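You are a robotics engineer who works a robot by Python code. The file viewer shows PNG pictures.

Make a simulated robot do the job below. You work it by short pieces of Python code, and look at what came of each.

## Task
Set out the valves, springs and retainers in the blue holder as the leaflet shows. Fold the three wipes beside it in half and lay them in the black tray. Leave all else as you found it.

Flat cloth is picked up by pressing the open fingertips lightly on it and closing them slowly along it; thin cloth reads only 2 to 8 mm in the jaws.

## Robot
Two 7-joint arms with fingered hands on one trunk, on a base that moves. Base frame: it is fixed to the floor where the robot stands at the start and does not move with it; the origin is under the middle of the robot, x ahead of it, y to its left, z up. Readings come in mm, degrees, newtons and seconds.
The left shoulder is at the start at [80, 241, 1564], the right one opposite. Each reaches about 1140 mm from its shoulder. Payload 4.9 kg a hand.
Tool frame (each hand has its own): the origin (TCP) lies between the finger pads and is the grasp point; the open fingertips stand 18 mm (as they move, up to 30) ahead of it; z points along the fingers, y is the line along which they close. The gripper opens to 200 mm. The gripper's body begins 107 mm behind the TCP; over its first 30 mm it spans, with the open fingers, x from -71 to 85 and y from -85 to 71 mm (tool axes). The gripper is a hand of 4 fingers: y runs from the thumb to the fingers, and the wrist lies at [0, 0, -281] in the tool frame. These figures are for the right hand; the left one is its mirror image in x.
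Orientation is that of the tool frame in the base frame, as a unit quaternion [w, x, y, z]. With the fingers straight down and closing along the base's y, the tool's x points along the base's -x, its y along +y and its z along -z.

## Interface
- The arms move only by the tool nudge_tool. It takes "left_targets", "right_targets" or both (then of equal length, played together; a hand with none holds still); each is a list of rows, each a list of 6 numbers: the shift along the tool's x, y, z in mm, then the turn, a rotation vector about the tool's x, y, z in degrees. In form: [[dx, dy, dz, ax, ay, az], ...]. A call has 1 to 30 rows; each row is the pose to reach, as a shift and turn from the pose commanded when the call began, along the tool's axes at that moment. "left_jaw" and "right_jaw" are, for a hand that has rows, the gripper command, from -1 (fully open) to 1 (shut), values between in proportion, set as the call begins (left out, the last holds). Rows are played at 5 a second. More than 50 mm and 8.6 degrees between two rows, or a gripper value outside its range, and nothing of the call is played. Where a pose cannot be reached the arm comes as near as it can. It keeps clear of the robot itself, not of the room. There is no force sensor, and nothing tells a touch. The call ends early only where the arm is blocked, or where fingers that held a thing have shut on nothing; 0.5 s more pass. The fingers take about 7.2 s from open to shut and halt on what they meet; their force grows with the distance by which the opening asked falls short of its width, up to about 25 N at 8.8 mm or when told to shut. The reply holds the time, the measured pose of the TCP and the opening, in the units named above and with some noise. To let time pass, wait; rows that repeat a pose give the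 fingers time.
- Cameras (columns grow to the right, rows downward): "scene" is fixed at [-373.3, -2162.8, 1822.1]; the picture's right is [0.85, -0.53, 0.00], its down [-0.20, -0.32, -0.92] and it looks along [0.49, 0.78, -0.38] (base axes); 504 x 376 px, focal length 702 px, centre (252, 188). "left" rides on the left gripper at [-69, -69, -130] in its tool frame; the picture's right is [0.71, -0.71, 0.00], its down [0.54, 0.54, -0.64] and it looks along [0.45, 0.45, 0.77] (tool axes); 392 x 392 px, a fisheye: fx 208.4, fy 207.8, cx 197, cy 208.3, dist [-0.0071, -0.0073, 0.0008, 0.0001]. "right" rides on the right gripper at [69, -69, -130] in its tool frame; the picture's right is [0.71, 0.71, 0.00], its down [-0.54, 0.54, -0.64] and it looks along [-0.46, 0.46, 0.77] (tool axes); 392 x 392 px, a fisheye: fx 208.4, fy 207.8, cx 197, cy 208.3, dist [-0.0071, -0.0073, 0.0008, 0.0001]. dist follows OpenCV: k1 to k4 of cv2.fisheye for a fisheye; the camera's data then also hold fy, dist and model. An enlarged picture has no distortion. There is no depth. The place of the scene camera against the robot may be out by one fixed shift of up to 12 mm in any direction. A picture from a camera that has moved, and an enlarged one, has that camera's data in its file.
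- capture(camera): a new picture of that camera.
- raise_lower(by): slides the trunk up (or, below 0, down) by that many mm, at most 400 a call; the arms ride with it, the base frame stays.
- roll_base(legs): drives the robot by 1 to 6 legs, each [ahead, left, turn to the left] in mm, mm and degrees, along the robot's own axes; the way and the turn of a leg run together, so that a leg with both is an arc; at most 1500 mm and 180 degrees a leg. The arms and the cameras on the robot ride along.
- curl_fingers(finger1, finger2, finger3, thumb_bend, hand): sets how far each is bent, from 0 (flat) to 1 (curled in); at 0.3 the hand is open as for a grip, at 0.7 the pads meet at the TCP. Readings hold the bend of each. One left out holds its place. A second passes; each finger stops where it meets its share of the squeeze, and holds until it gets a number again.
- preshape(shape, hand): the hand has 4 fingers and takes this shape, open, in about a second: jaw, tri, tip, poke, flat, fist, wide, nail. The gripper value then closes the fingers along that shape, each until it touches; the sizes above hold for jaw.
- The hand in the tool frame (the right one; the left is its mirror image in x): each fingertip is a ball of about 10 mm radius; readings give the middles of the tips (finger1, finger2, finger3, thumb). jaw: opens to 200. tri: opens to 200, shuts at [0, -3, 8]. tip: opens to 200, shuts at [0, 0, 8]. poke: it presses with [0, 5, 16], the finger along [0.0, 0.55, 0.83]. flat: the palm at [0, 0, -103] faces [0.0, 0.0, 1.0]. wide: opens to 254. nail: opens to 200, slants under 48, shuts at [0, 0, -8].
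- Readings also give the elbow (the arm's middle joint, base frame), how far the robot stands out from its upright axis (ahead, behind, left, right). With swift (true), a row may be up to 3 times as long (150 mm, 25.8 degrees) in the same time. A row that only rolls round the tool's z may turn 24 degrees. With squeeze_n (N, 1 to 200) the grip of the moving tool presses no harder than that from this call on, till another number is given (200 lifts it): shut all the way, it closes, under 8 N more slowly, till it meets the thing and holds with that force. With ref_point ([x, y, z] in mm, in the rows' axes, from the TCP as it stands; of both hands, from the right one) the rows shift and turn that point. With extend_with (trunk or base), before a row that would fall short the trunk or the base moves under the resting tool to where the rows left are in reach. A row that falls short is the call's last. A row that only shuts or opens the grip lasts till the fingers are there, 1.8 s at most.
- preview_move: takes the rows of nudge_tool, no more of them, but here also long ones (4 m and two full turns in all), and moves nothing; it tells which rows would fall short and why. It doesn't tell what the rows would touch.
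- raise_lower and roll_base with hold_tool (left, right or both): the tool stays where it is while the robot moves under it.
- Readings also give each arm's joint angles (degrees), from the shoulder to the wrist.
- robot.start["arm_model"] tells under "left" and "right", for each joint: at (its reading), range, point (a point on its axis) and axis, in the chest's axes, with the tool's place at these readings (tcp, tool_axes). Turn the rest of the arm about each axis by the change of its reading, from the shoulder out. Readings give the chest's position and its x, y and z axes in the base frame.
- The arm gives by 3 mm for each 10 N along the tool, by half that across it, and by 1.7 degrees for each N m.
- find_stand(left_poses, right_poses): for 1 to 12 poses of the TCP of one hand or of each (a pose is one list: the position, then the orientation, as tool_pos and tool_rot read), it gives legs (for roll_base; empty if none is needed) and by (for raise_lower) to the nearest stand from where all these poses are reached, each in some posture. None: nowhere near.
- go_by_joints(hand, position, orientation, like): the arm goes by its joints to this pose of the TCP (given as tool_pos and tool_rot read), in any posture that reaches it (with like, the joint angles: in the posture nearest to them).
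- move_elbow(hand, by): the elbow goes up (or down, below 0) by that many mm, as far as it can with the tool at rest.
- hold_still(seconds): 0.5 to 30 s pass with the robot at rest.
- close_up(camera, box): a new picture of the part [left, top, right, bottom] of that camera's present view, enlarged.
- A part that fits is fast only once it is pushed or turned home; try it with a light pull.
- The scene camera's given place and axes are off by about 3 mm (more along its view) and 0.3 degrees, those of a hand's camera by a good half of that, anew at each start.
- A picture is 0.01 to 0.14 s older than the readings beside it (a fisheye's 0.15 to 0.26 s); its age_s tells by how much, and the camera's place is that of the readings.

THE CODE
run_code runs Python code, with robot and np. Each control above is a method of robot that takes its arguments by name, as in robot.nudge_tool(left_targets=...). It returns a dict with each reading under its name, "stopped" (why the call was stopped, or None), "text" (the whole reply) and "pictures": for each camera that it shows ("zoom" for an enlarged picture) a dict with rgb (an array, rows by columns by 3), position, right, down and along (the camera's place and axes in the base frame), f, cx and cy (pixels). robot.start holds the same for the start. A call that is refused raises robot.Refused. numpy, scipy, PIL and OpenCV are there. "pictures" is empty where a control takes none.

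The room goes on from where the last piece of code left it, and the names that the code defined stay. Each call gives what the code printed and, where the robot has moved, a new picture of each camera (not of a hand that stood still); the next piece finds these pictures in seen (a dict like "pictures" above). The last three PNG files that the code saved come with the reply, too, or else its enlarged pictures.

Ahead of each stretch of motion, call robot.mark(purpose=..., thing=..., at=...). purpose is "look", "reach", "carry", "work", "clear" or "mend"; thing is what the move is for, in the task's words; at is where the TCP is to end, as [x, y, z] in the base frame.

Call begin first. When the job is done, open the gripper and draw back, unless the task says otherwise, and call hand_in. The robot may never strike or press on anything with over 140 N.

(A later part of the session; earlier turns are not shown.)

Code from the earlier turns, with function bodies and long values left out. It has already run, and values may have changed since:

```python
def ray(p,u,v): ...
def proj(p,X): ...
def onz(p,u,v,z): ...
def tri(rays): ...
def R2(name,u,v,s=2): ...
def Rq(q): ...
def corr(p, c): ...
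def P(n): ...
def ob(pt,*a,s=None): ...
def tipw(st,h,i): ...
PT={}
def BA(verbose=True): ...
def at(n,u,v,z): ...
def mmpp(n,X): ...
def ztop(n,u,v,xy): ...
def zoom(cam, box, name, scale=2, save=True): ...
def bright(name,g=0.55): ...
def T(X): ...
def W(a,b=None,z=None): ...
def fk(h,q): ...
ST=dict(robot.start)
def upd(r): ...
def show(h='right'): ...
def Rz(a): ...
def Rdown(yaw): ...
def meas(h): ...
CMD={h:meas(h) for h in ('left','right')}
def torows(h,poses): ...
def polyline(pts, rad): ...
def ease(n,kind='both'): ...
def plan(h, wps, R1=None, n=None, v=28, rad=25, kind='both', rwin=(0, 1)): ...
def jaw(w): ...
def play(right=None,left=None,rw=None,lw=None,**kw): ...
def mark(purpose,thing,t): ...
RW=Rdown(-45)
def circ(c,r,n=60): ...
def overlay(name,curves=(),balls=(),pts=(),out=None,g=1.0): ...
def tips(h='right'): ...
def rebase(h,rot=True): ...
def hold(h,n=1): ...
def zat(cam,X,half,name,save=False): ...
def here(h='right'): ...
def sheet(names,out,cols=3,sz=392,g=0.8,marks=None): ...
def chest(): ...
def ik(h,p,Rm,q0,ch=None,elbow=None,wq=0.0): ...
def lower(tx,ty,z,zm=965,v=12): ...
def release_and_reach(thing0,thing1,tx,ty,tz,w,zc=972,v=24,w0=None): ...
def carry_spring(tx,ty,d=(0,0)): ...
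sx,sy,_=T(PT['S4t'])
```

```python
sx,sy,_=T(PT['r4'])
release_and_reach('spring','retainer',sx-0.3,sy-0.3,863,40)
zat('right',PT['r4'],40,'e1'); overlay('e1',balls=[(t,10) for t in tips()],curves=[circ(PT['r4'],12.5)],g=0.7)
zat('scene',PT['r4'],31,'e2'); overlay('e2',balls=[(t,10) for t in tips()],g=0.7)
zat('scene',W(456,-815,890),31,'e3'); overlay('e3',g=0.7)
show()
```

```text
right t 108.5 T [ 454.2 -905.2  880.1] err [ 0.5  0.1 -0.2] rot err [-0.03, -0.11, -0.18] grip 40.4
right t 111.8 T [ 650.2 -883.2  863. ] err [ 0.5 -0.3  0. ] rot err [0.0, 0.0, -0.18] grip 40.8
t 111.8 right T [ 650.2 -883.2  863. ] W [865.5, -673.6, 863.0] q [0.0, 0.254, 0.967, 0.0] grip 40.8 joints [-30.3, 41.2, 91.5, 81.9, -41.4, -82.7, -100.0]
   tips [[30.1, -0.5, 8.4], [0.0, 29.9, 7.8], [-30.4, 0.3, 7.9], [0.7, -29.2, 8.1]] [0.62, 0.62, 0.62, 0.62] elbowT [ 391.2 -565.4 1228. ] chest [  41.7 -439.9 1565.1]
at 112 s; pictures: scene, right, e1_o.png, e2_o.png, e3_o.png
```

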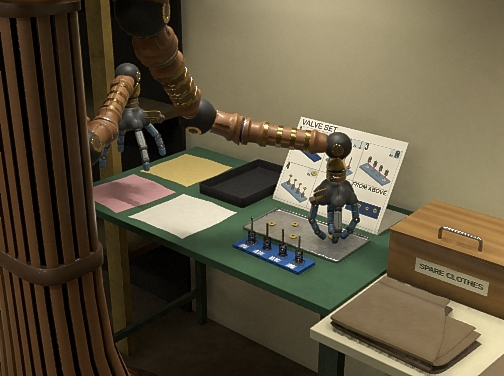

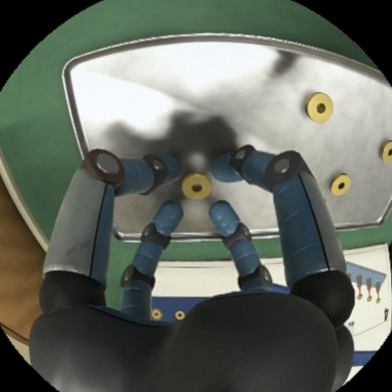

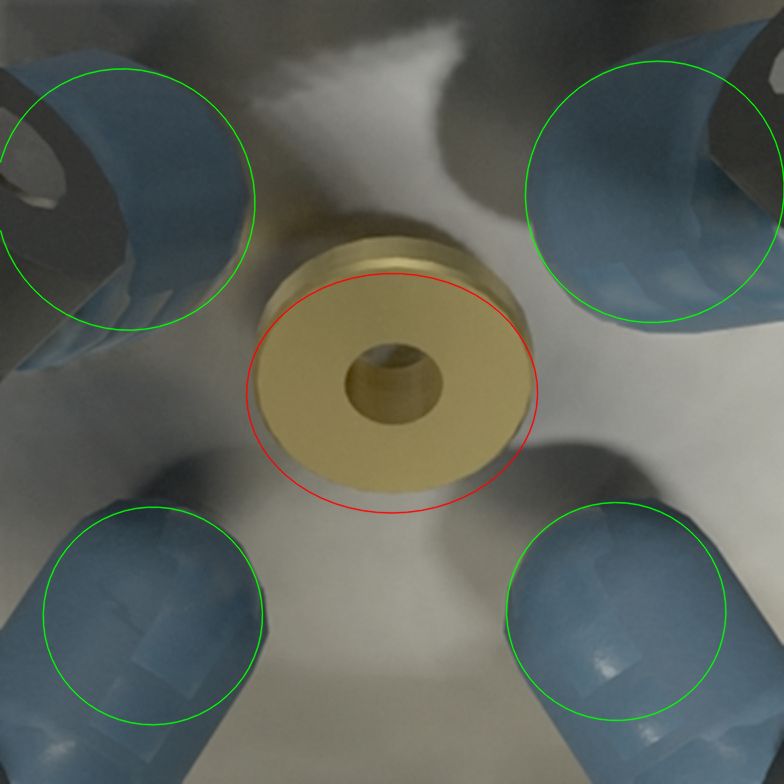

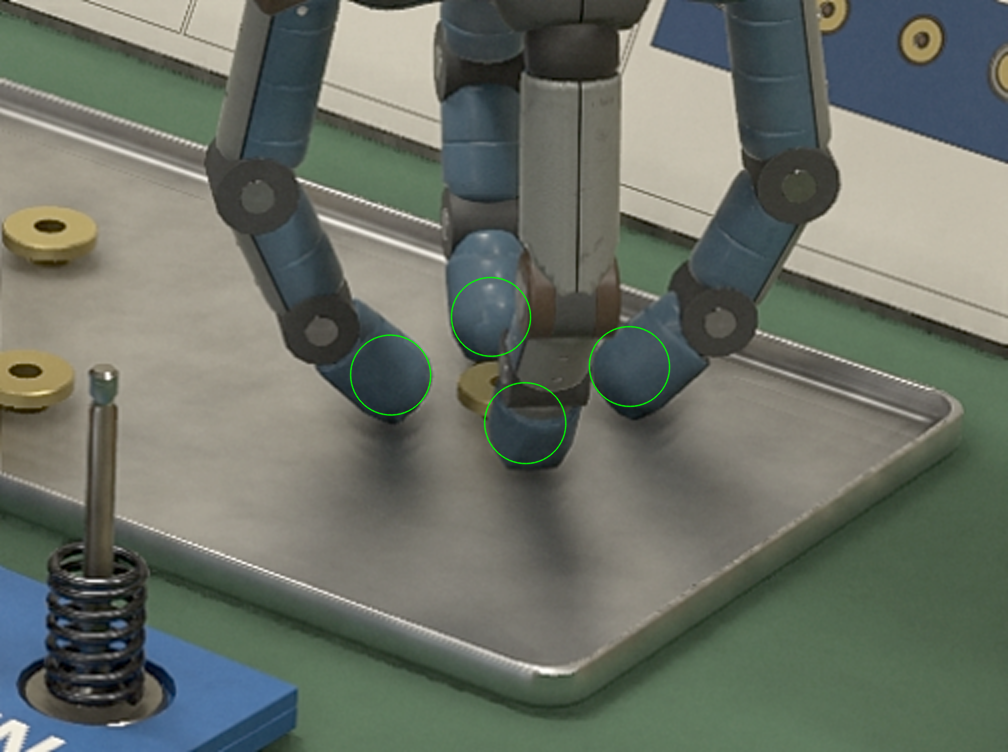

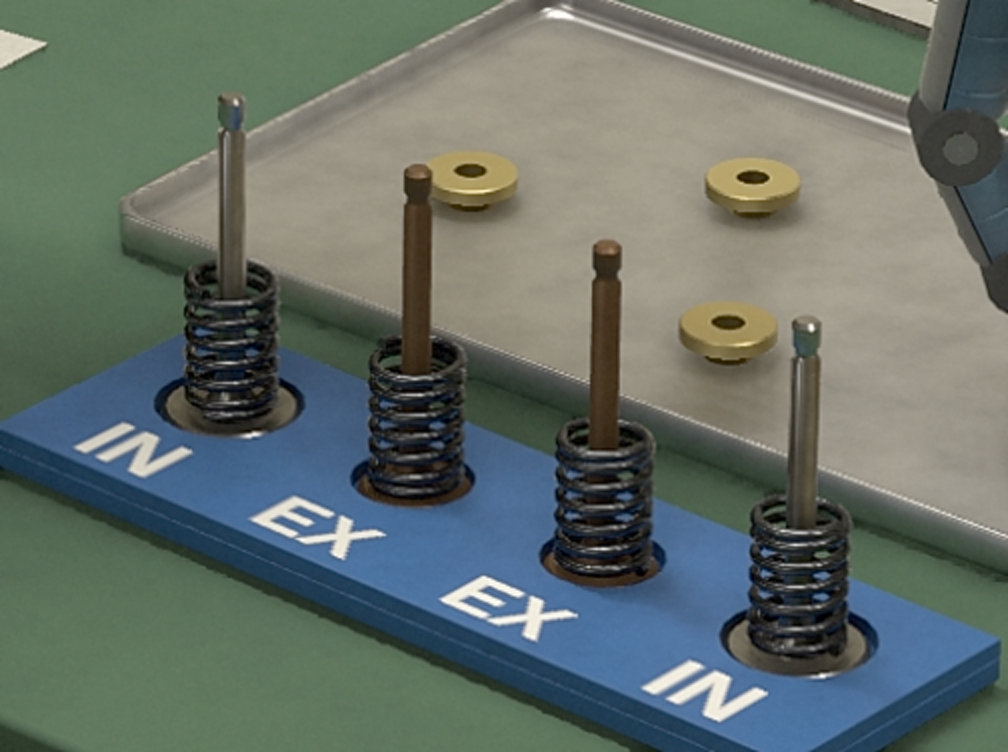

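```python
x,y,z=here()
play(right=[(W(x-0.7,y,z-2),RW),(W(x-0.7,y,z-3.2),RW)])
zat('right',PT['r4'],40,'e1'); overlay('e1',curves=[circ(PT['r4'],12.5)],g=0.7)
zat('scene',PT['r4'],31,'e2'); overlay('e2',balls=[(t,10) for t in tips()],g=0.7)
show()
```

```text
right t 112.2 T [ 649.8 -883.3  862.7] err [ 0.9 -0.3  2.9] rot err [-0.06, -0.22, -0.18] grip 41.1
t 112.2 right T [ 649.8 -883.3  862.7] W [865.2, -673.7, 862.7] q [0.002, 0.254, 0.967, 0.0] grip 41.1 joints [-30.3, 41.1, 91.5, 81.8, -41.2, -82.6, -100.0]
   tips [[30.1, -0.5, 8.4], [0.0, 29.9, 7.8], [-29.0, 0.0, 7.1], [0.7, -29.2, 8.1]] [0.62, 0.62, 0.62, 0.62] elbowT [ 390.9 -566.4 1228. ] chest [  40.8 -439.4 1565.3]
at 112 s; pictures: scene, e1_o.png, e2_o.png
```

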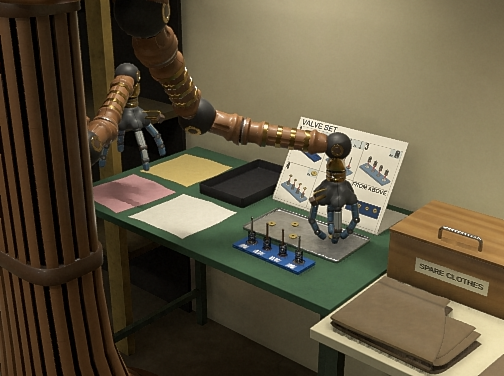

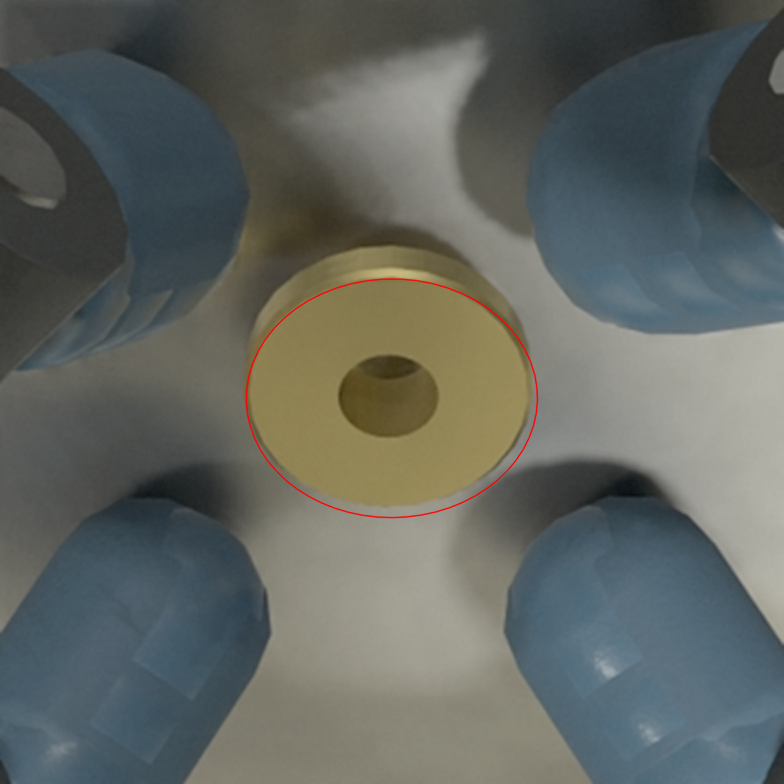

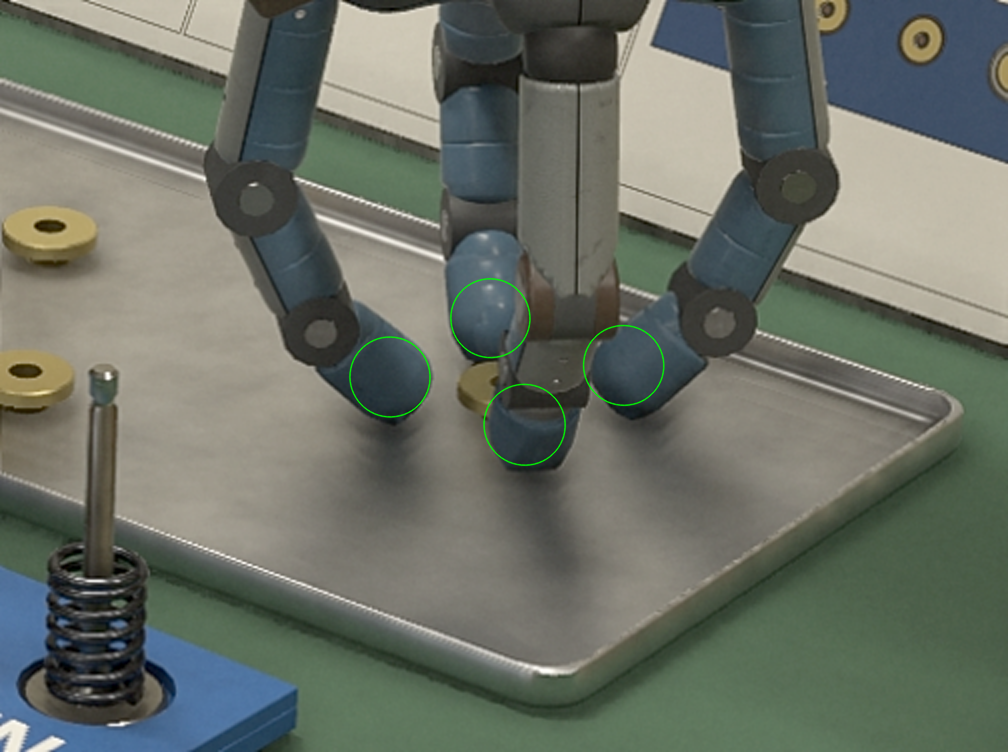

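```python
x,y,z=here()
CMD['right']=CMD['right']
play(right=[(W(x,y,861.8),RW)]*6,rw=0,squeeze_n=6)
zat('right',PT['r4'],40,'e1'); overlay('e1',curves=[circ(PT['r4'],12.5)],g=0.7)
zat('scene',PT['r4'],31,'e2'); overlay('e2',balls=[(t,10) for t in tips()],g=0.7)
show()
```

```text
right t 113.8 T [ 649.1 -883.6  862.7] err [ 0.2 -0.6  0.9] rot err [0.08, -0.14, -0.18] grip 22.6
t 113.8 right T [ 649.1 -883.6  862.7] W [864.6, -674.2, 862.7] q [0.001, 0.254, 0.967, 0.001] grip 22.6 joints [-30.4, 41.0, 91.6, 82.0, -41.1, -82.7, -100.0]
   tips [[21.1, 0.7, 6.1], [-0.2, 18.8, 7.2], [-18.1, 0.1, 6.9], [0.0, -20.1, 8.1]] [0.66, 0.67, 0.67, 0.65] elbowT [ 390.2 -565.1 1227. ] chest [  41.3 -439.7 1565.1]
at 114 s; pictures: scene, right, e1_o.png, e2_o.png
```

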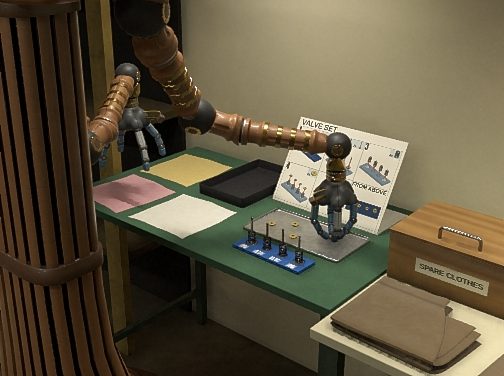

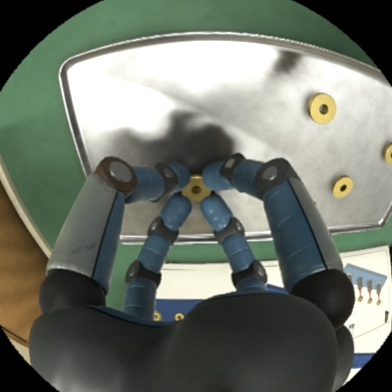

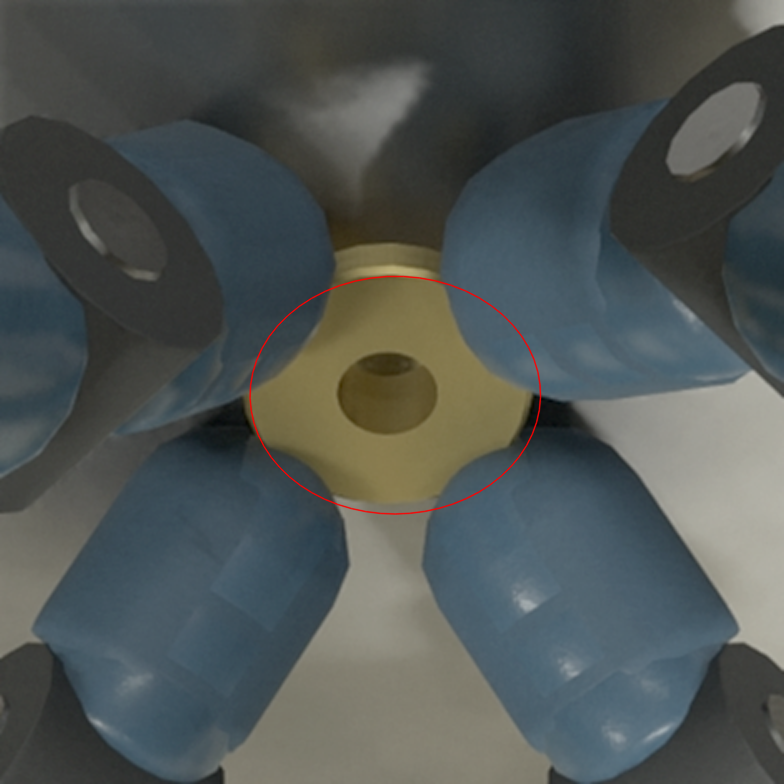

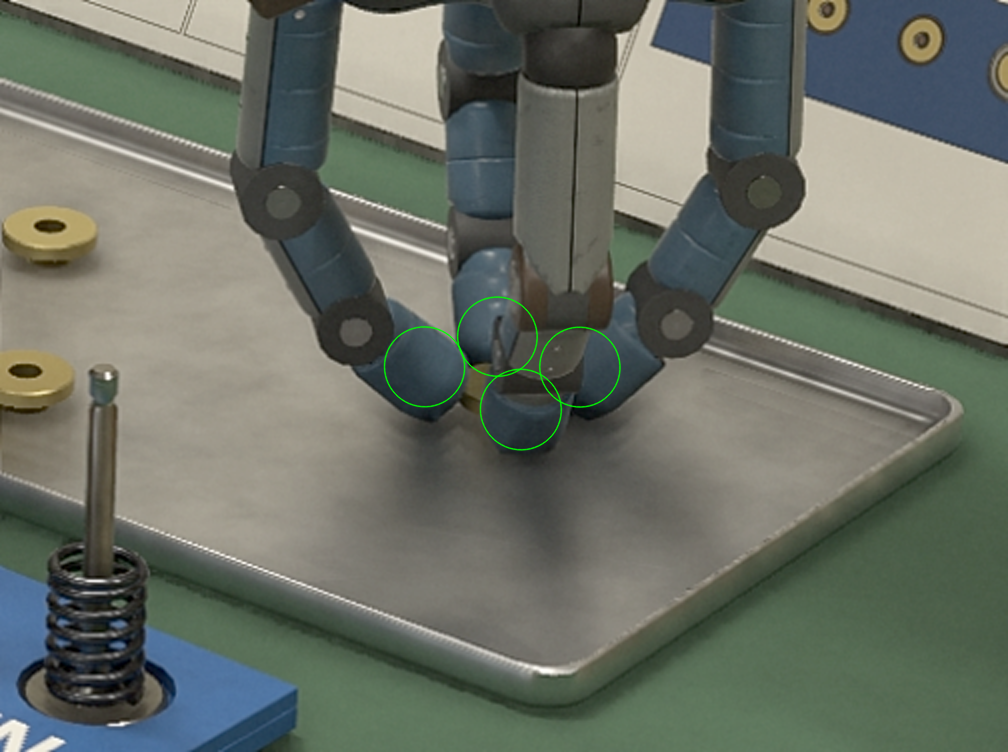

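```python
x,y,z=here()
mark('carry','retainer',(453.7,-905.3,899))
play(right=[(W(x,y,zz),RW) for zz in (864,868,874,880)])
X=meas('right')[0]-[0,0,11]
zat('right',X,40,'e3'); overlay('e3',curves=[circ(X,12.5)],g=0.7)
zat('scene',X,31,'e4'); overlay('e4',balls=[(t,10) for t in tips()],g=0.7)
show()
```

```text
right t 115.0 T [ 648.9 -883.7  879.4] err [-0.  -0.8 -0.6] rot err [0.08, -0.14, -0.18] grip 20.6
t 115.0 right T [ 648.9 -883.7  879.4] W [864.4, -674.4, 879.4] q [0.001, 0.254, 0.967, 0.001] grip 20.6 joints [-31.1, 41.4, 91.0, 84.2, -41.3, -84.8, -100.5]
   tips [[17.0, -0.7, 6.0], [0.0, 13.5, 5.1], [-14.2, -0.2, 4.5], [0.1, -15.4, 6.4]] [0.69, 0.7, 0.7, 0.66] elbowT [ 391.3 -561.3 1229. ] chest [  41.4 -439.8 1565.1]
at 115 s; pictures: scene, right, e3_o.png, e4_o.png
```

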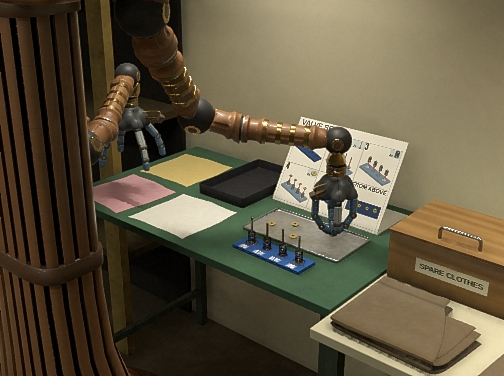

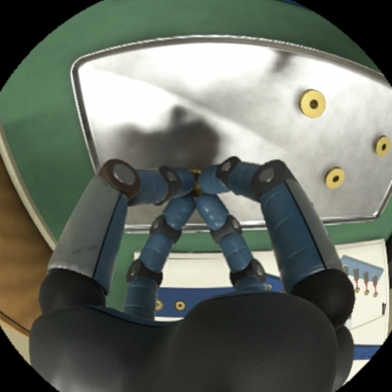

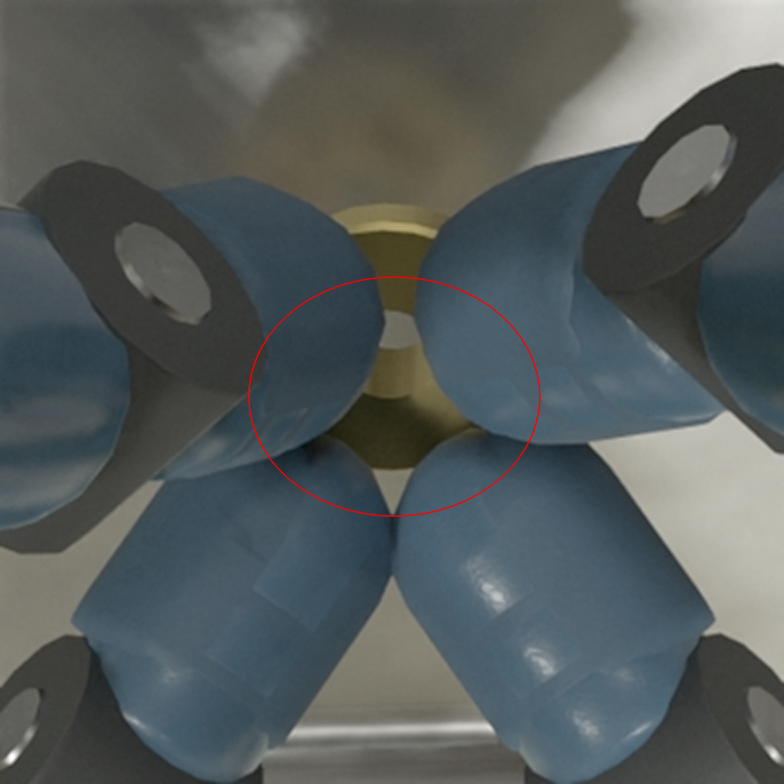

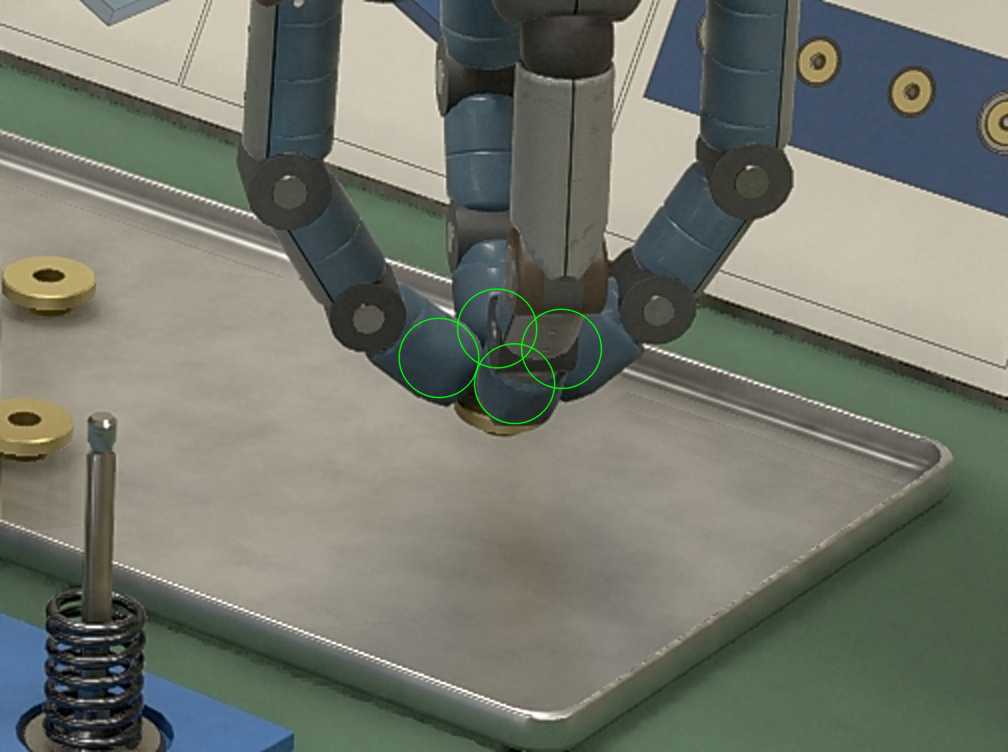

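```python
mark('mend','retainer',here())
play(right=hold('right',3),rw=0,squeeze_n=2)
X=meas('right')[0]-[0,0,11]
zat('right',X,40,'e3'); overlay('e3',curves=[circ(X,12.5)],g=0.7)
zat('scene',X,31,'e4'); overlay('e4',g=0.7)
show()
```

```text
right t 116.1 T [ 649.  -884.   879.2] err [ 0.1 -1.  -0.8] rot err [0.08, -0.14, -0.18] grip 14.1
t 116.1 right T [ 649.  -884.   879.2] W [864.6, -674.6, 879.2] q [0.001, 0.254, 0.967, 0.001] grip 14.1 joints [-31.0, 41.4, 91.0, 84.2, -41.4, -84.8, -100.5]
   tips [[19.5, 0.4, 7.5], [0.0, 16.3, 8.0], [-15.5, -0.4, 8.0], [0.4, -17.1, 7.7]] [0.67, 0.68, 0.67, 0.67] elbowT [ 391.3 -561.3 1229. ] chest [  41.5 -440.  1565.1]
at 116 s; pictures: scene, right, e3_o.png, e4_o.png
```

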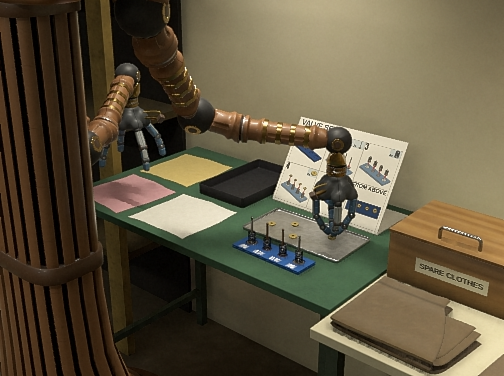

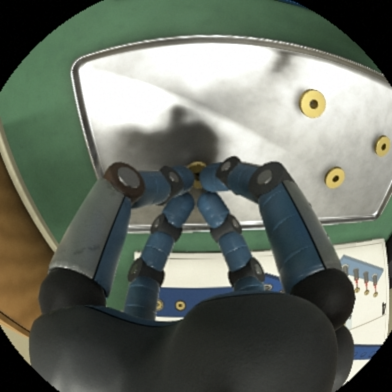

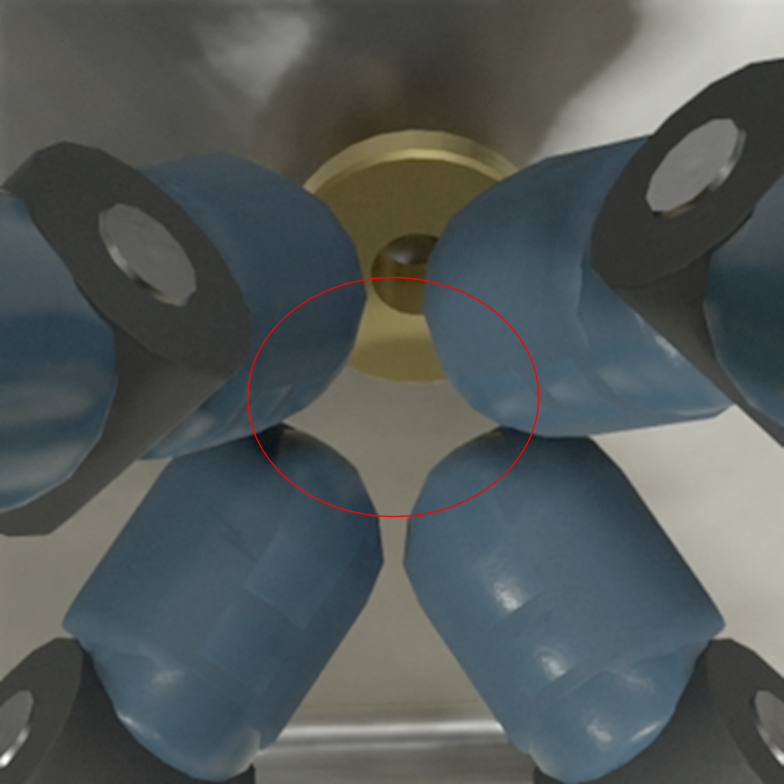

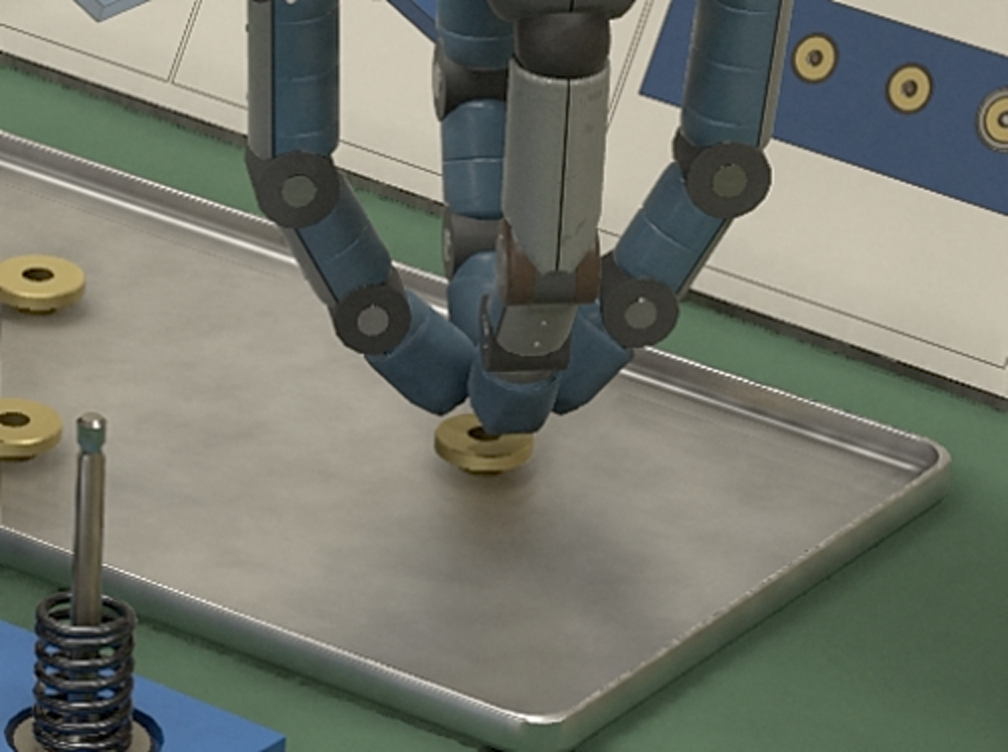

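```python
x,y,z=here()
RN=Rdown(-70)
mark('mend','retainer',(x,y,893))
play(right=plan('right',[(x,y+1.5,893)],RN,n=5))
r=upd(robot.preshape(shape='nail',hand='right'))
show()
zoom('scene',[270,150,410,270],'e4'); overlay('e4',balls=[(t,10) for t in tips()],g=0.7)
zat('right',PT['r4'],36,'e3'); overlay('e3',curves=[circ(PT['r4'],12.5)],g=0.7)
```

```text
STOPPED: stopped in row 1 (right hand): the held thing left the tool; the commanded pose is now the measured one
right t 116.7 T [ 649.4 -883.7  880.3] err [  0.5  -2.2 -12.7] rot err [0.1, -0.05, 24.34] grip 0.0
time_s: 116.7
left_tool_pos: [495.0, -31.7, 986.6]
left_tool_rot: [0.001, 0.0, 1.0, 0.0]
left_grip_width: 199.9
left_shape: jaw
left_bend: [0.3, 0.3, 0.3, 0.3]
left_fingertips: [[-110.0, 0.1, 8.1], [0.2, 110.4, 8.6], [110.5, 0.2, 8.1], [0.3, -110.6, 8.2]]
left_joint angles: [-98.5, 25.6, 120.8, 127.0, -23.2, -111.4, 40.0]
left_elbow: [223.0, -327.0, 1153.0]
right_tool_pos: [864.9, -674.2, 880.3]
right_tool_rot: [0.0, 0.258, 0.966, 0.001]
right_grip_width: 0.0
right_shape: jaw
right_bend: [0.68, 0.68, 0.68, 0.7]
right_fingertips: [[13.8, 0.3, 10.3], [0.0, 11.5, 9.0], [-11.7, 0.1, 10.9], [-0.4, -11.3, 10.6]]
right_joint angles: [-31.0, 41.6, 91.0, 84.2, -41.5, -84.8, -100.1]
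right_elbow: [530.0, -434.0, 1230.0]
right joints allow a turn about the tool's z of: [290.0, -90.0]
trunk travel left (down, up): [-583.0, 257.0]
robot x, y, heading: [152.0, -408.7, 15.9]
stands out: [680.0, 300.0, 390.0, 520.0]
chest position: [159.3, -412.2, 1565.1]
chest axes: [[0.9611, 0.2763, -0.0033], [-0.2763, 0.9611, 0.0006], [0.0033, 0.0004, 1.0]]
stopped in row 1 (right hand): the held thing left the tool; the commanded pose is now the measured one
t 117.6 right T [ 649.4 -883.8  880.3] W [864.9, -674.3, 880.3] q [0.0, 0.258, 0.966, 0.0] grip 191.1 joints [-31.0, 41.6, 91.0, 84.2, -41.6, -84.9, -100.0]
   tips [[136.8, -0.1, -5.3], [0.3, 101.4, 11.6], [-134.0, -0.2, -3.5], [-0.2, -104.4, 10.8]] [0.11, 0.33, 0.12, 0.32] elbowT [ 392.3 -561.6 1230. ] chest [  41.5 -439.9 1565.1]
at 118 s; pictures: scene, right, e4.png, e4_o.png, e3_o.png
```

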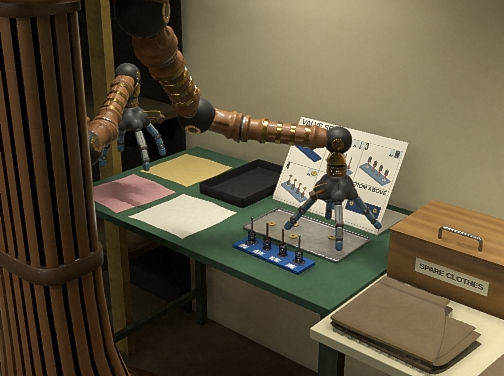

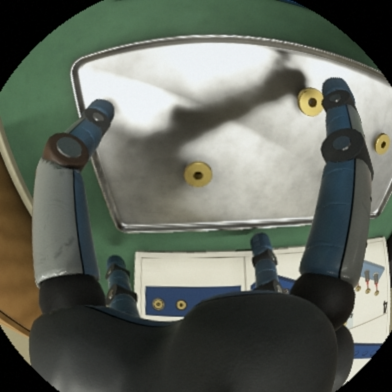

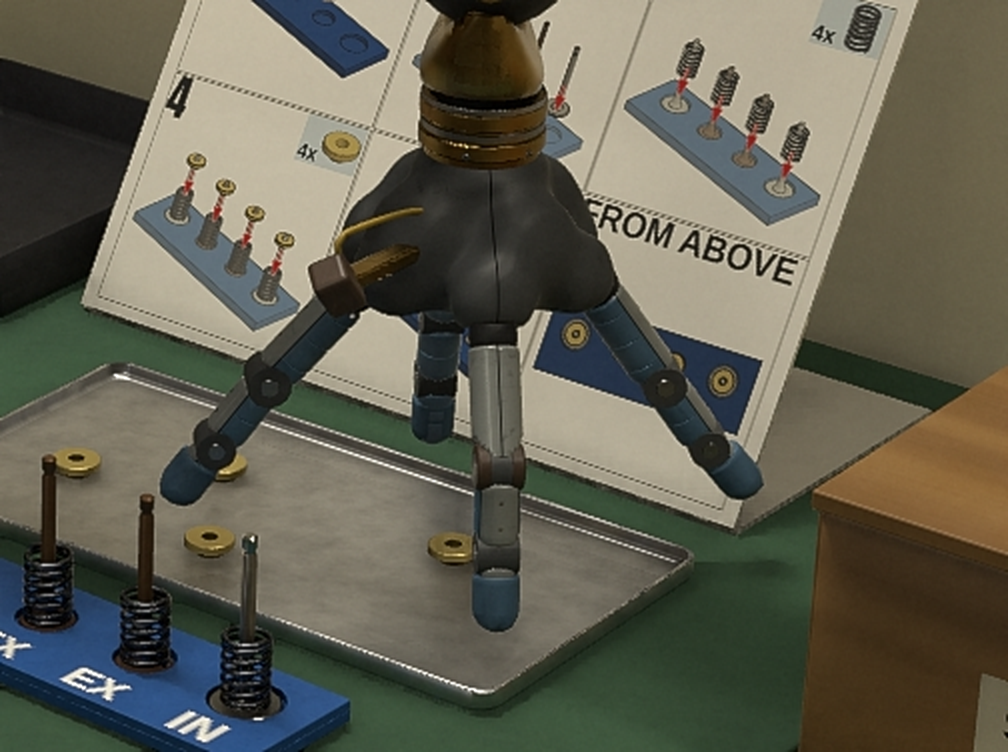

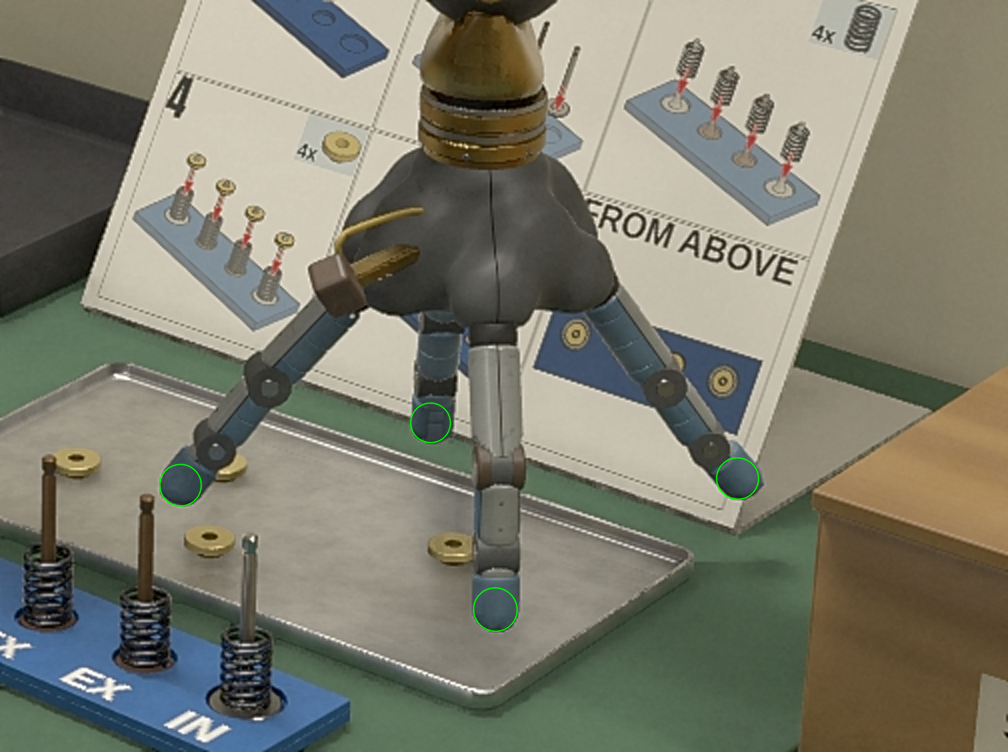

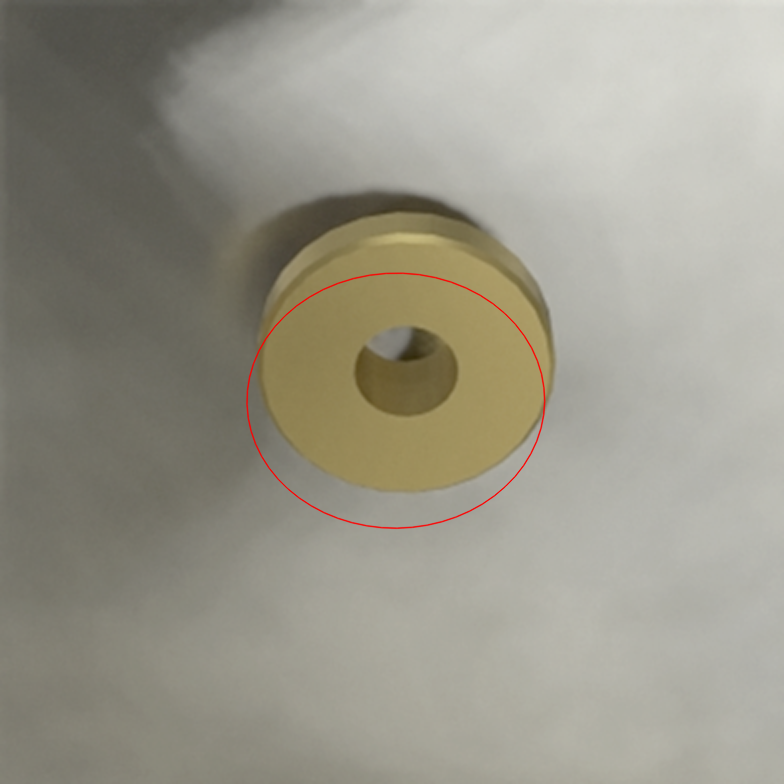

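```python
X=at('e3',406.5,371,851.5); print(T(X), 297*mmpp('e3',X), 103*mmpp('e3',X)); PT['r4']=X
print(ST['right_shape'])
rebase('right')
x,y,_=T(X)
mark('reach','retainer',(x,y,855))
play(right=plan('right',[(x,y,876)],RN,n=14),rw=36,squeeze_n=5)
show()
X=meas('right')[0]-[0,0,11]
zat('right',X,40,'e3'); overlay('e3',curves=[circ(PT['r4'],12.5)],balls=[(t,10) for t in tips()],g=0.7)
zat('scene',X,31,'e4'); overlay('e4',balls=[(t,10) for t in tips()],g=0.7)
```

```text
[ 646.7 -881.7  851.5] 24.71769734135086 8.572130727808547
nail
right t 121.0 T [ 647.2 -881.5  875.8] err [ 0.5  0.2 -0.2] rot err [-0.05, -0.1, -0.01] grip 37.9
t 121.0 right T [ 647.2 -881.5  875.8] W [862.2, -672.7, 875.8] q [0.001, 0.456, 0.89, 0.0] grip 37.9 joints [-31.1, 45.2, 96.0, 84.1, -45.3, -81.4, -78.7]
   tips [[146.4, 0.0, -13.1], [0.3, 27.8, -7.4], [-145.9, 0.1, -12.0], [0.4, -29.1, -7.8]] [0.0, 0.68, 0.0, 0.57] elbowT [ 407.6 -551.4 1248. ] chest [  41.6 -439.8 1565.6]
at 121 s; pictures: scene, right, e3_o.png, e4_o.png
```

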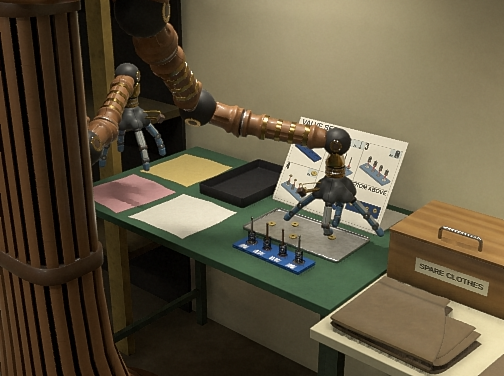

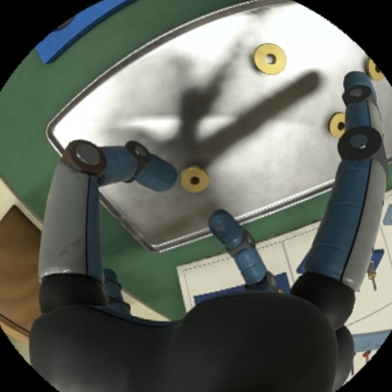

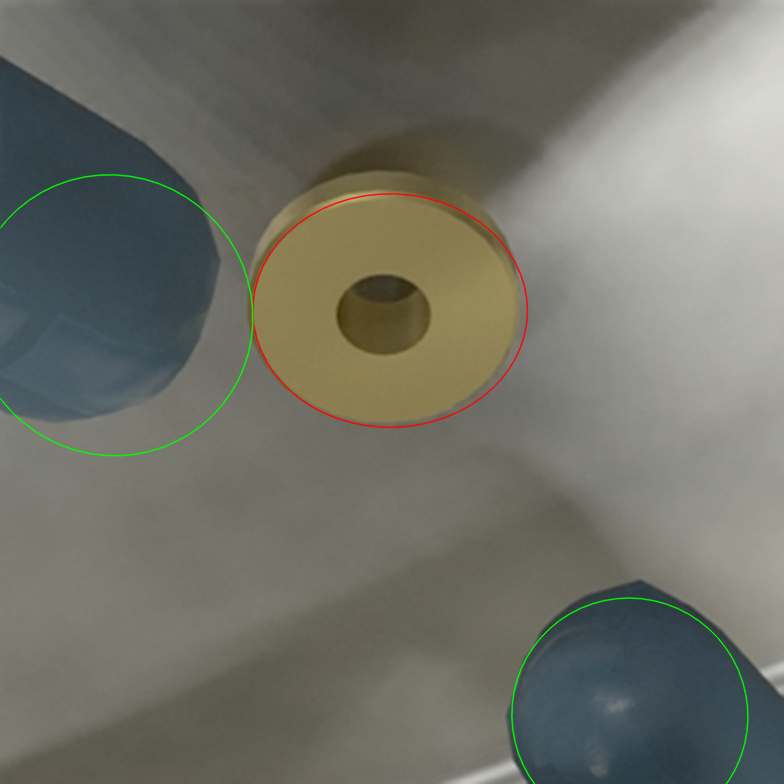

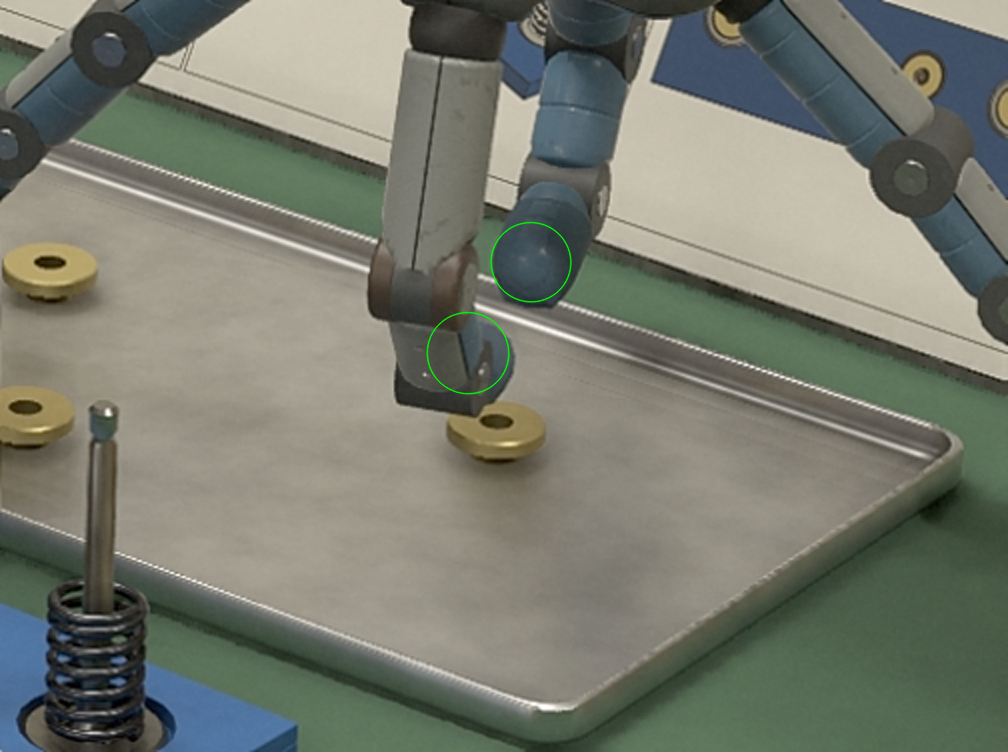

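```python
x,y,_=here()
play(right=plan('right',[(x-0.2,y-0.4,846)],RN,n=5))
show()
X=PT['r4']
zat('right',X,40,'e3'); overlay('e3',curves=[circ(PT['r4'],12.5)],balls=[(t,10) for t in tips()],g=0.7)
zat('scene',X,31,'e4'); overlay('e4',balls=[(t,10) for t in tips()],g=0.7)
```

```text
right t 122.6 T [ 646.2 -882.2  845.4] err [-0.3 -0.1 -0.6] rot err [0.1, -0.05, -0.01] grip 36.1
t 122.6 right T [ 646.2 -882.2  845.4] W [861.4, -673.7, 845.4] q [0.0, 0.456, 0.89, 0.001] grip 36.1 joints [-29.8, 44.3, 96.9, 80.2, -44.8, -78.0, -78.0]
   tips [[143.0, 0.7, -11.5], [0.3, 27.8, -7.4], [-145.2, 0.1, -11.9], [0.4, -28.1, -8.1]] [0.0, 0.69, 0.0, 0.58] elbowT [ 405.2 -560.  1241. ] chest [  41.4 -440.  1564.9]
at 123 s; pictures: scene, right, e3_o.png, e4_o.png
```

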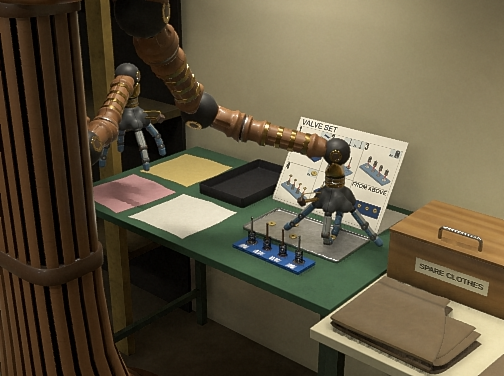

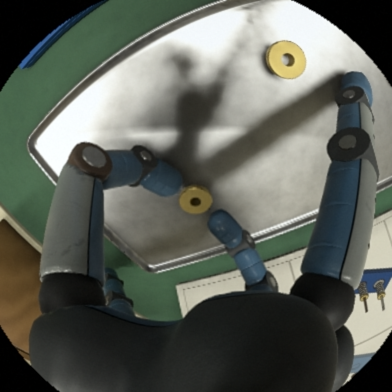

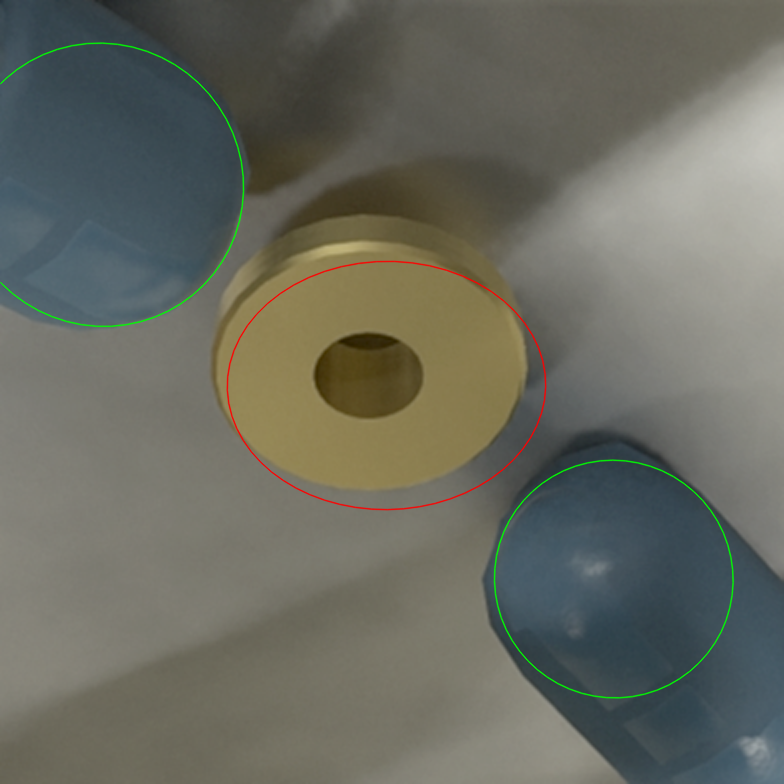

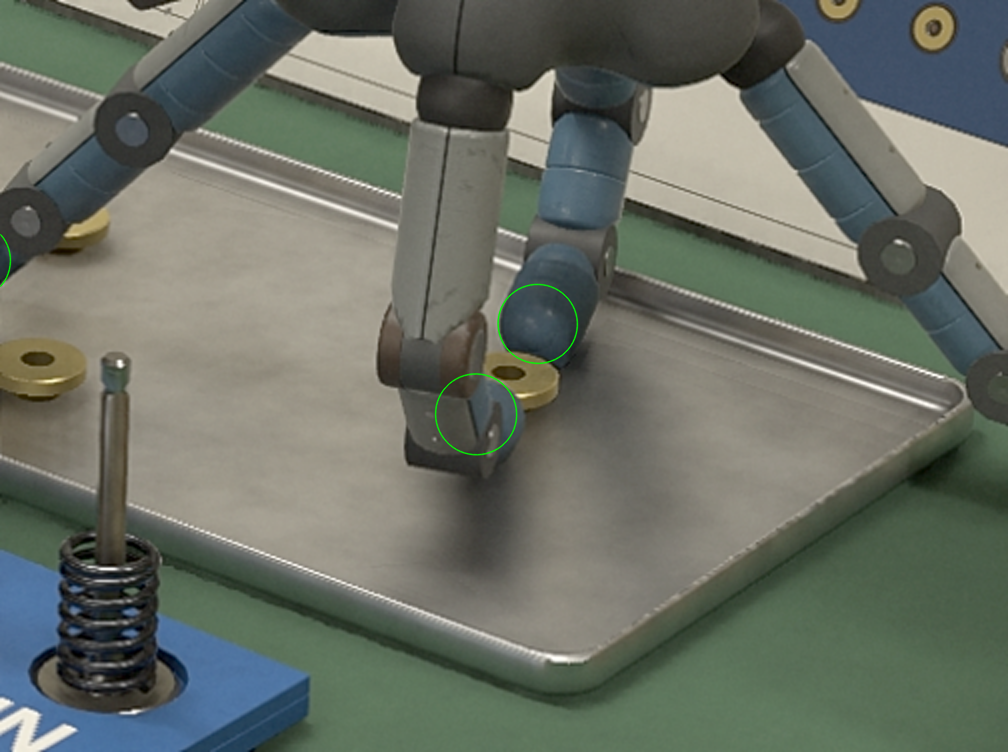

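```python
x,y,_=here()
play(right=[(W(x,y,843.8),RN)]*2)
show()
X=PT['r4']
zat('right',X,40,'e3'); overlay('e3',g=0.7)
```

```text
right t 123.1 T [ 646.3 -882.1  844.9] err [-0.2  0.1  1.1] rot err [-0.05, -0.1, -0.01] grip 36.4
t 123.1 right T [ 646.3 -882.1  844.9] W [861.5, -673.5, 844.9] q [0.001, 0.456, 0.89, 0.0] grip 36.4 joints [-29.8, 44.2, 96.8, 80.0, -44.9, -77.9, -77.8]
   tips [[143.0, 0.7, -11.5], [0.1, 26.7, -7.5], [-145.2, 0.1, -11.9], [-0.1, -27.0, -7.4]] [0.0, 0.69, 0.0, 0.58] elbowT [ 404.9 -561.  1241. ] chest [  41.2 -439.8 1565. ]
at 123 s; pictures: scene, e3_o.png
```

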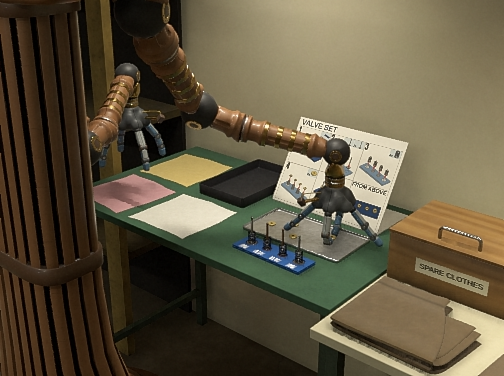

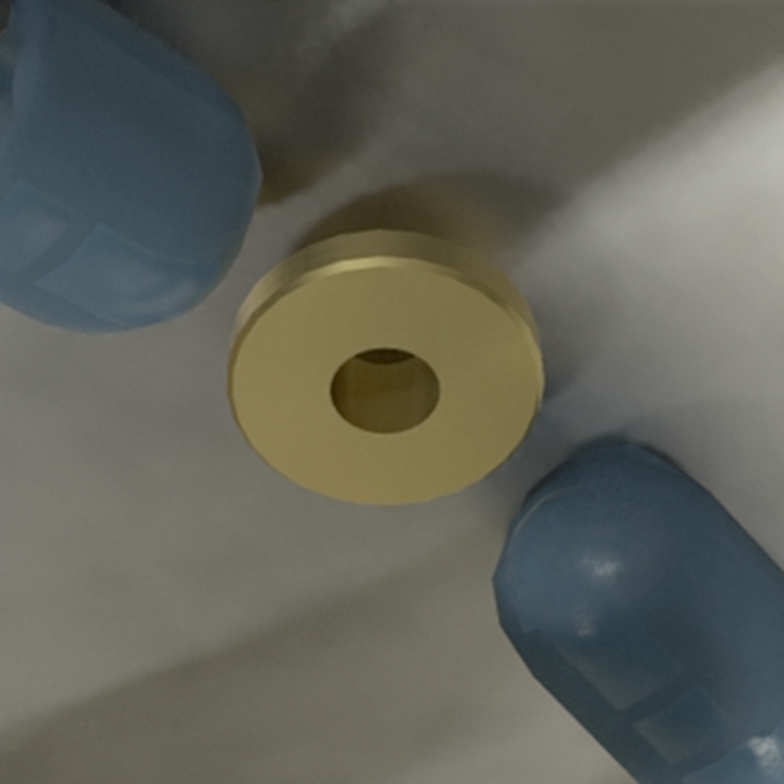

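```python
x,y,_=here()
r=play(right=hold('right',5),rw=0,squeeze_n=5)
show()
X=PT['r4']
zat('right',X,40,'e1'); overlay('e1',g=0.7)
if not r['stopped'] and 18<ST['right_grip_width']<28:
    mark('carry','retainer',(453.7,-905.3,885))
    play(right=[(W(x,y,zz),RN) for zz in (847,852,858)])
    X=meas('right')[0]+[0,0,6]
    zat('right',X,40,'e3'); overlay('e3',g=0.7)
    zat('scene',X,31,'e4'); overlay('e4',g=0.7)
    show()
```

```text
right t 125.1 T [ 646.8 -882.   846.1] err [0.3 0.2 2.3] rot err [0.1, -0.05, -0.01] grip 23.4
t 125.1 right T [ 646.8 -882.   846.1] W [861.9, -673.3, 846.1] q [0.0, 0.456, 0.89, 0.001] grip 23.4 joints [-29.7, 44.3, 96.7, 80.0, -44.9, -78.1, -77.9]
   tips [[136.0, -0.5, -5.0], [0.8, 19.7, -9.0], [-132.2, 0.0, -2.7], [-0.6, -19.3, -9.0]] [0.11, 0.72, 0.13, 0.6] elbowT [ 405.9 -561.2 1242. ] chest [  40.9 -439.5 1564.9]
right t 126.1 T [ 646.5 -882.3  858.5] err [-0.  -0.2  0.5] rot err [-0.05, -0.1, -0.01] grip 23.4
t 126.1 right T [ 646.5 -882.3  858.5] W [861.7, -673.7, 858.5] q [0.001, 0.456, 0.89, 0.0] grip 23.4 joints [-30.4, 44.6, 96.5, 82.0, -44.9, -79.6, -78.3]
   tips [[122.2, 0.0, 4.9], [0.8, 19.7, -9.0], [-127.8, 0.4, 1.5], [-0.6, -19.3, -9.0]] [0.22, 0.72, 0.16, 0.6] elbowT [ 406.3 -556.2 1244. ] chest [  41.5 -439.9 1564.9]
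at 126 s; pictures: scene, right, e1_o.png, e3_o.png, e4_o.png
```

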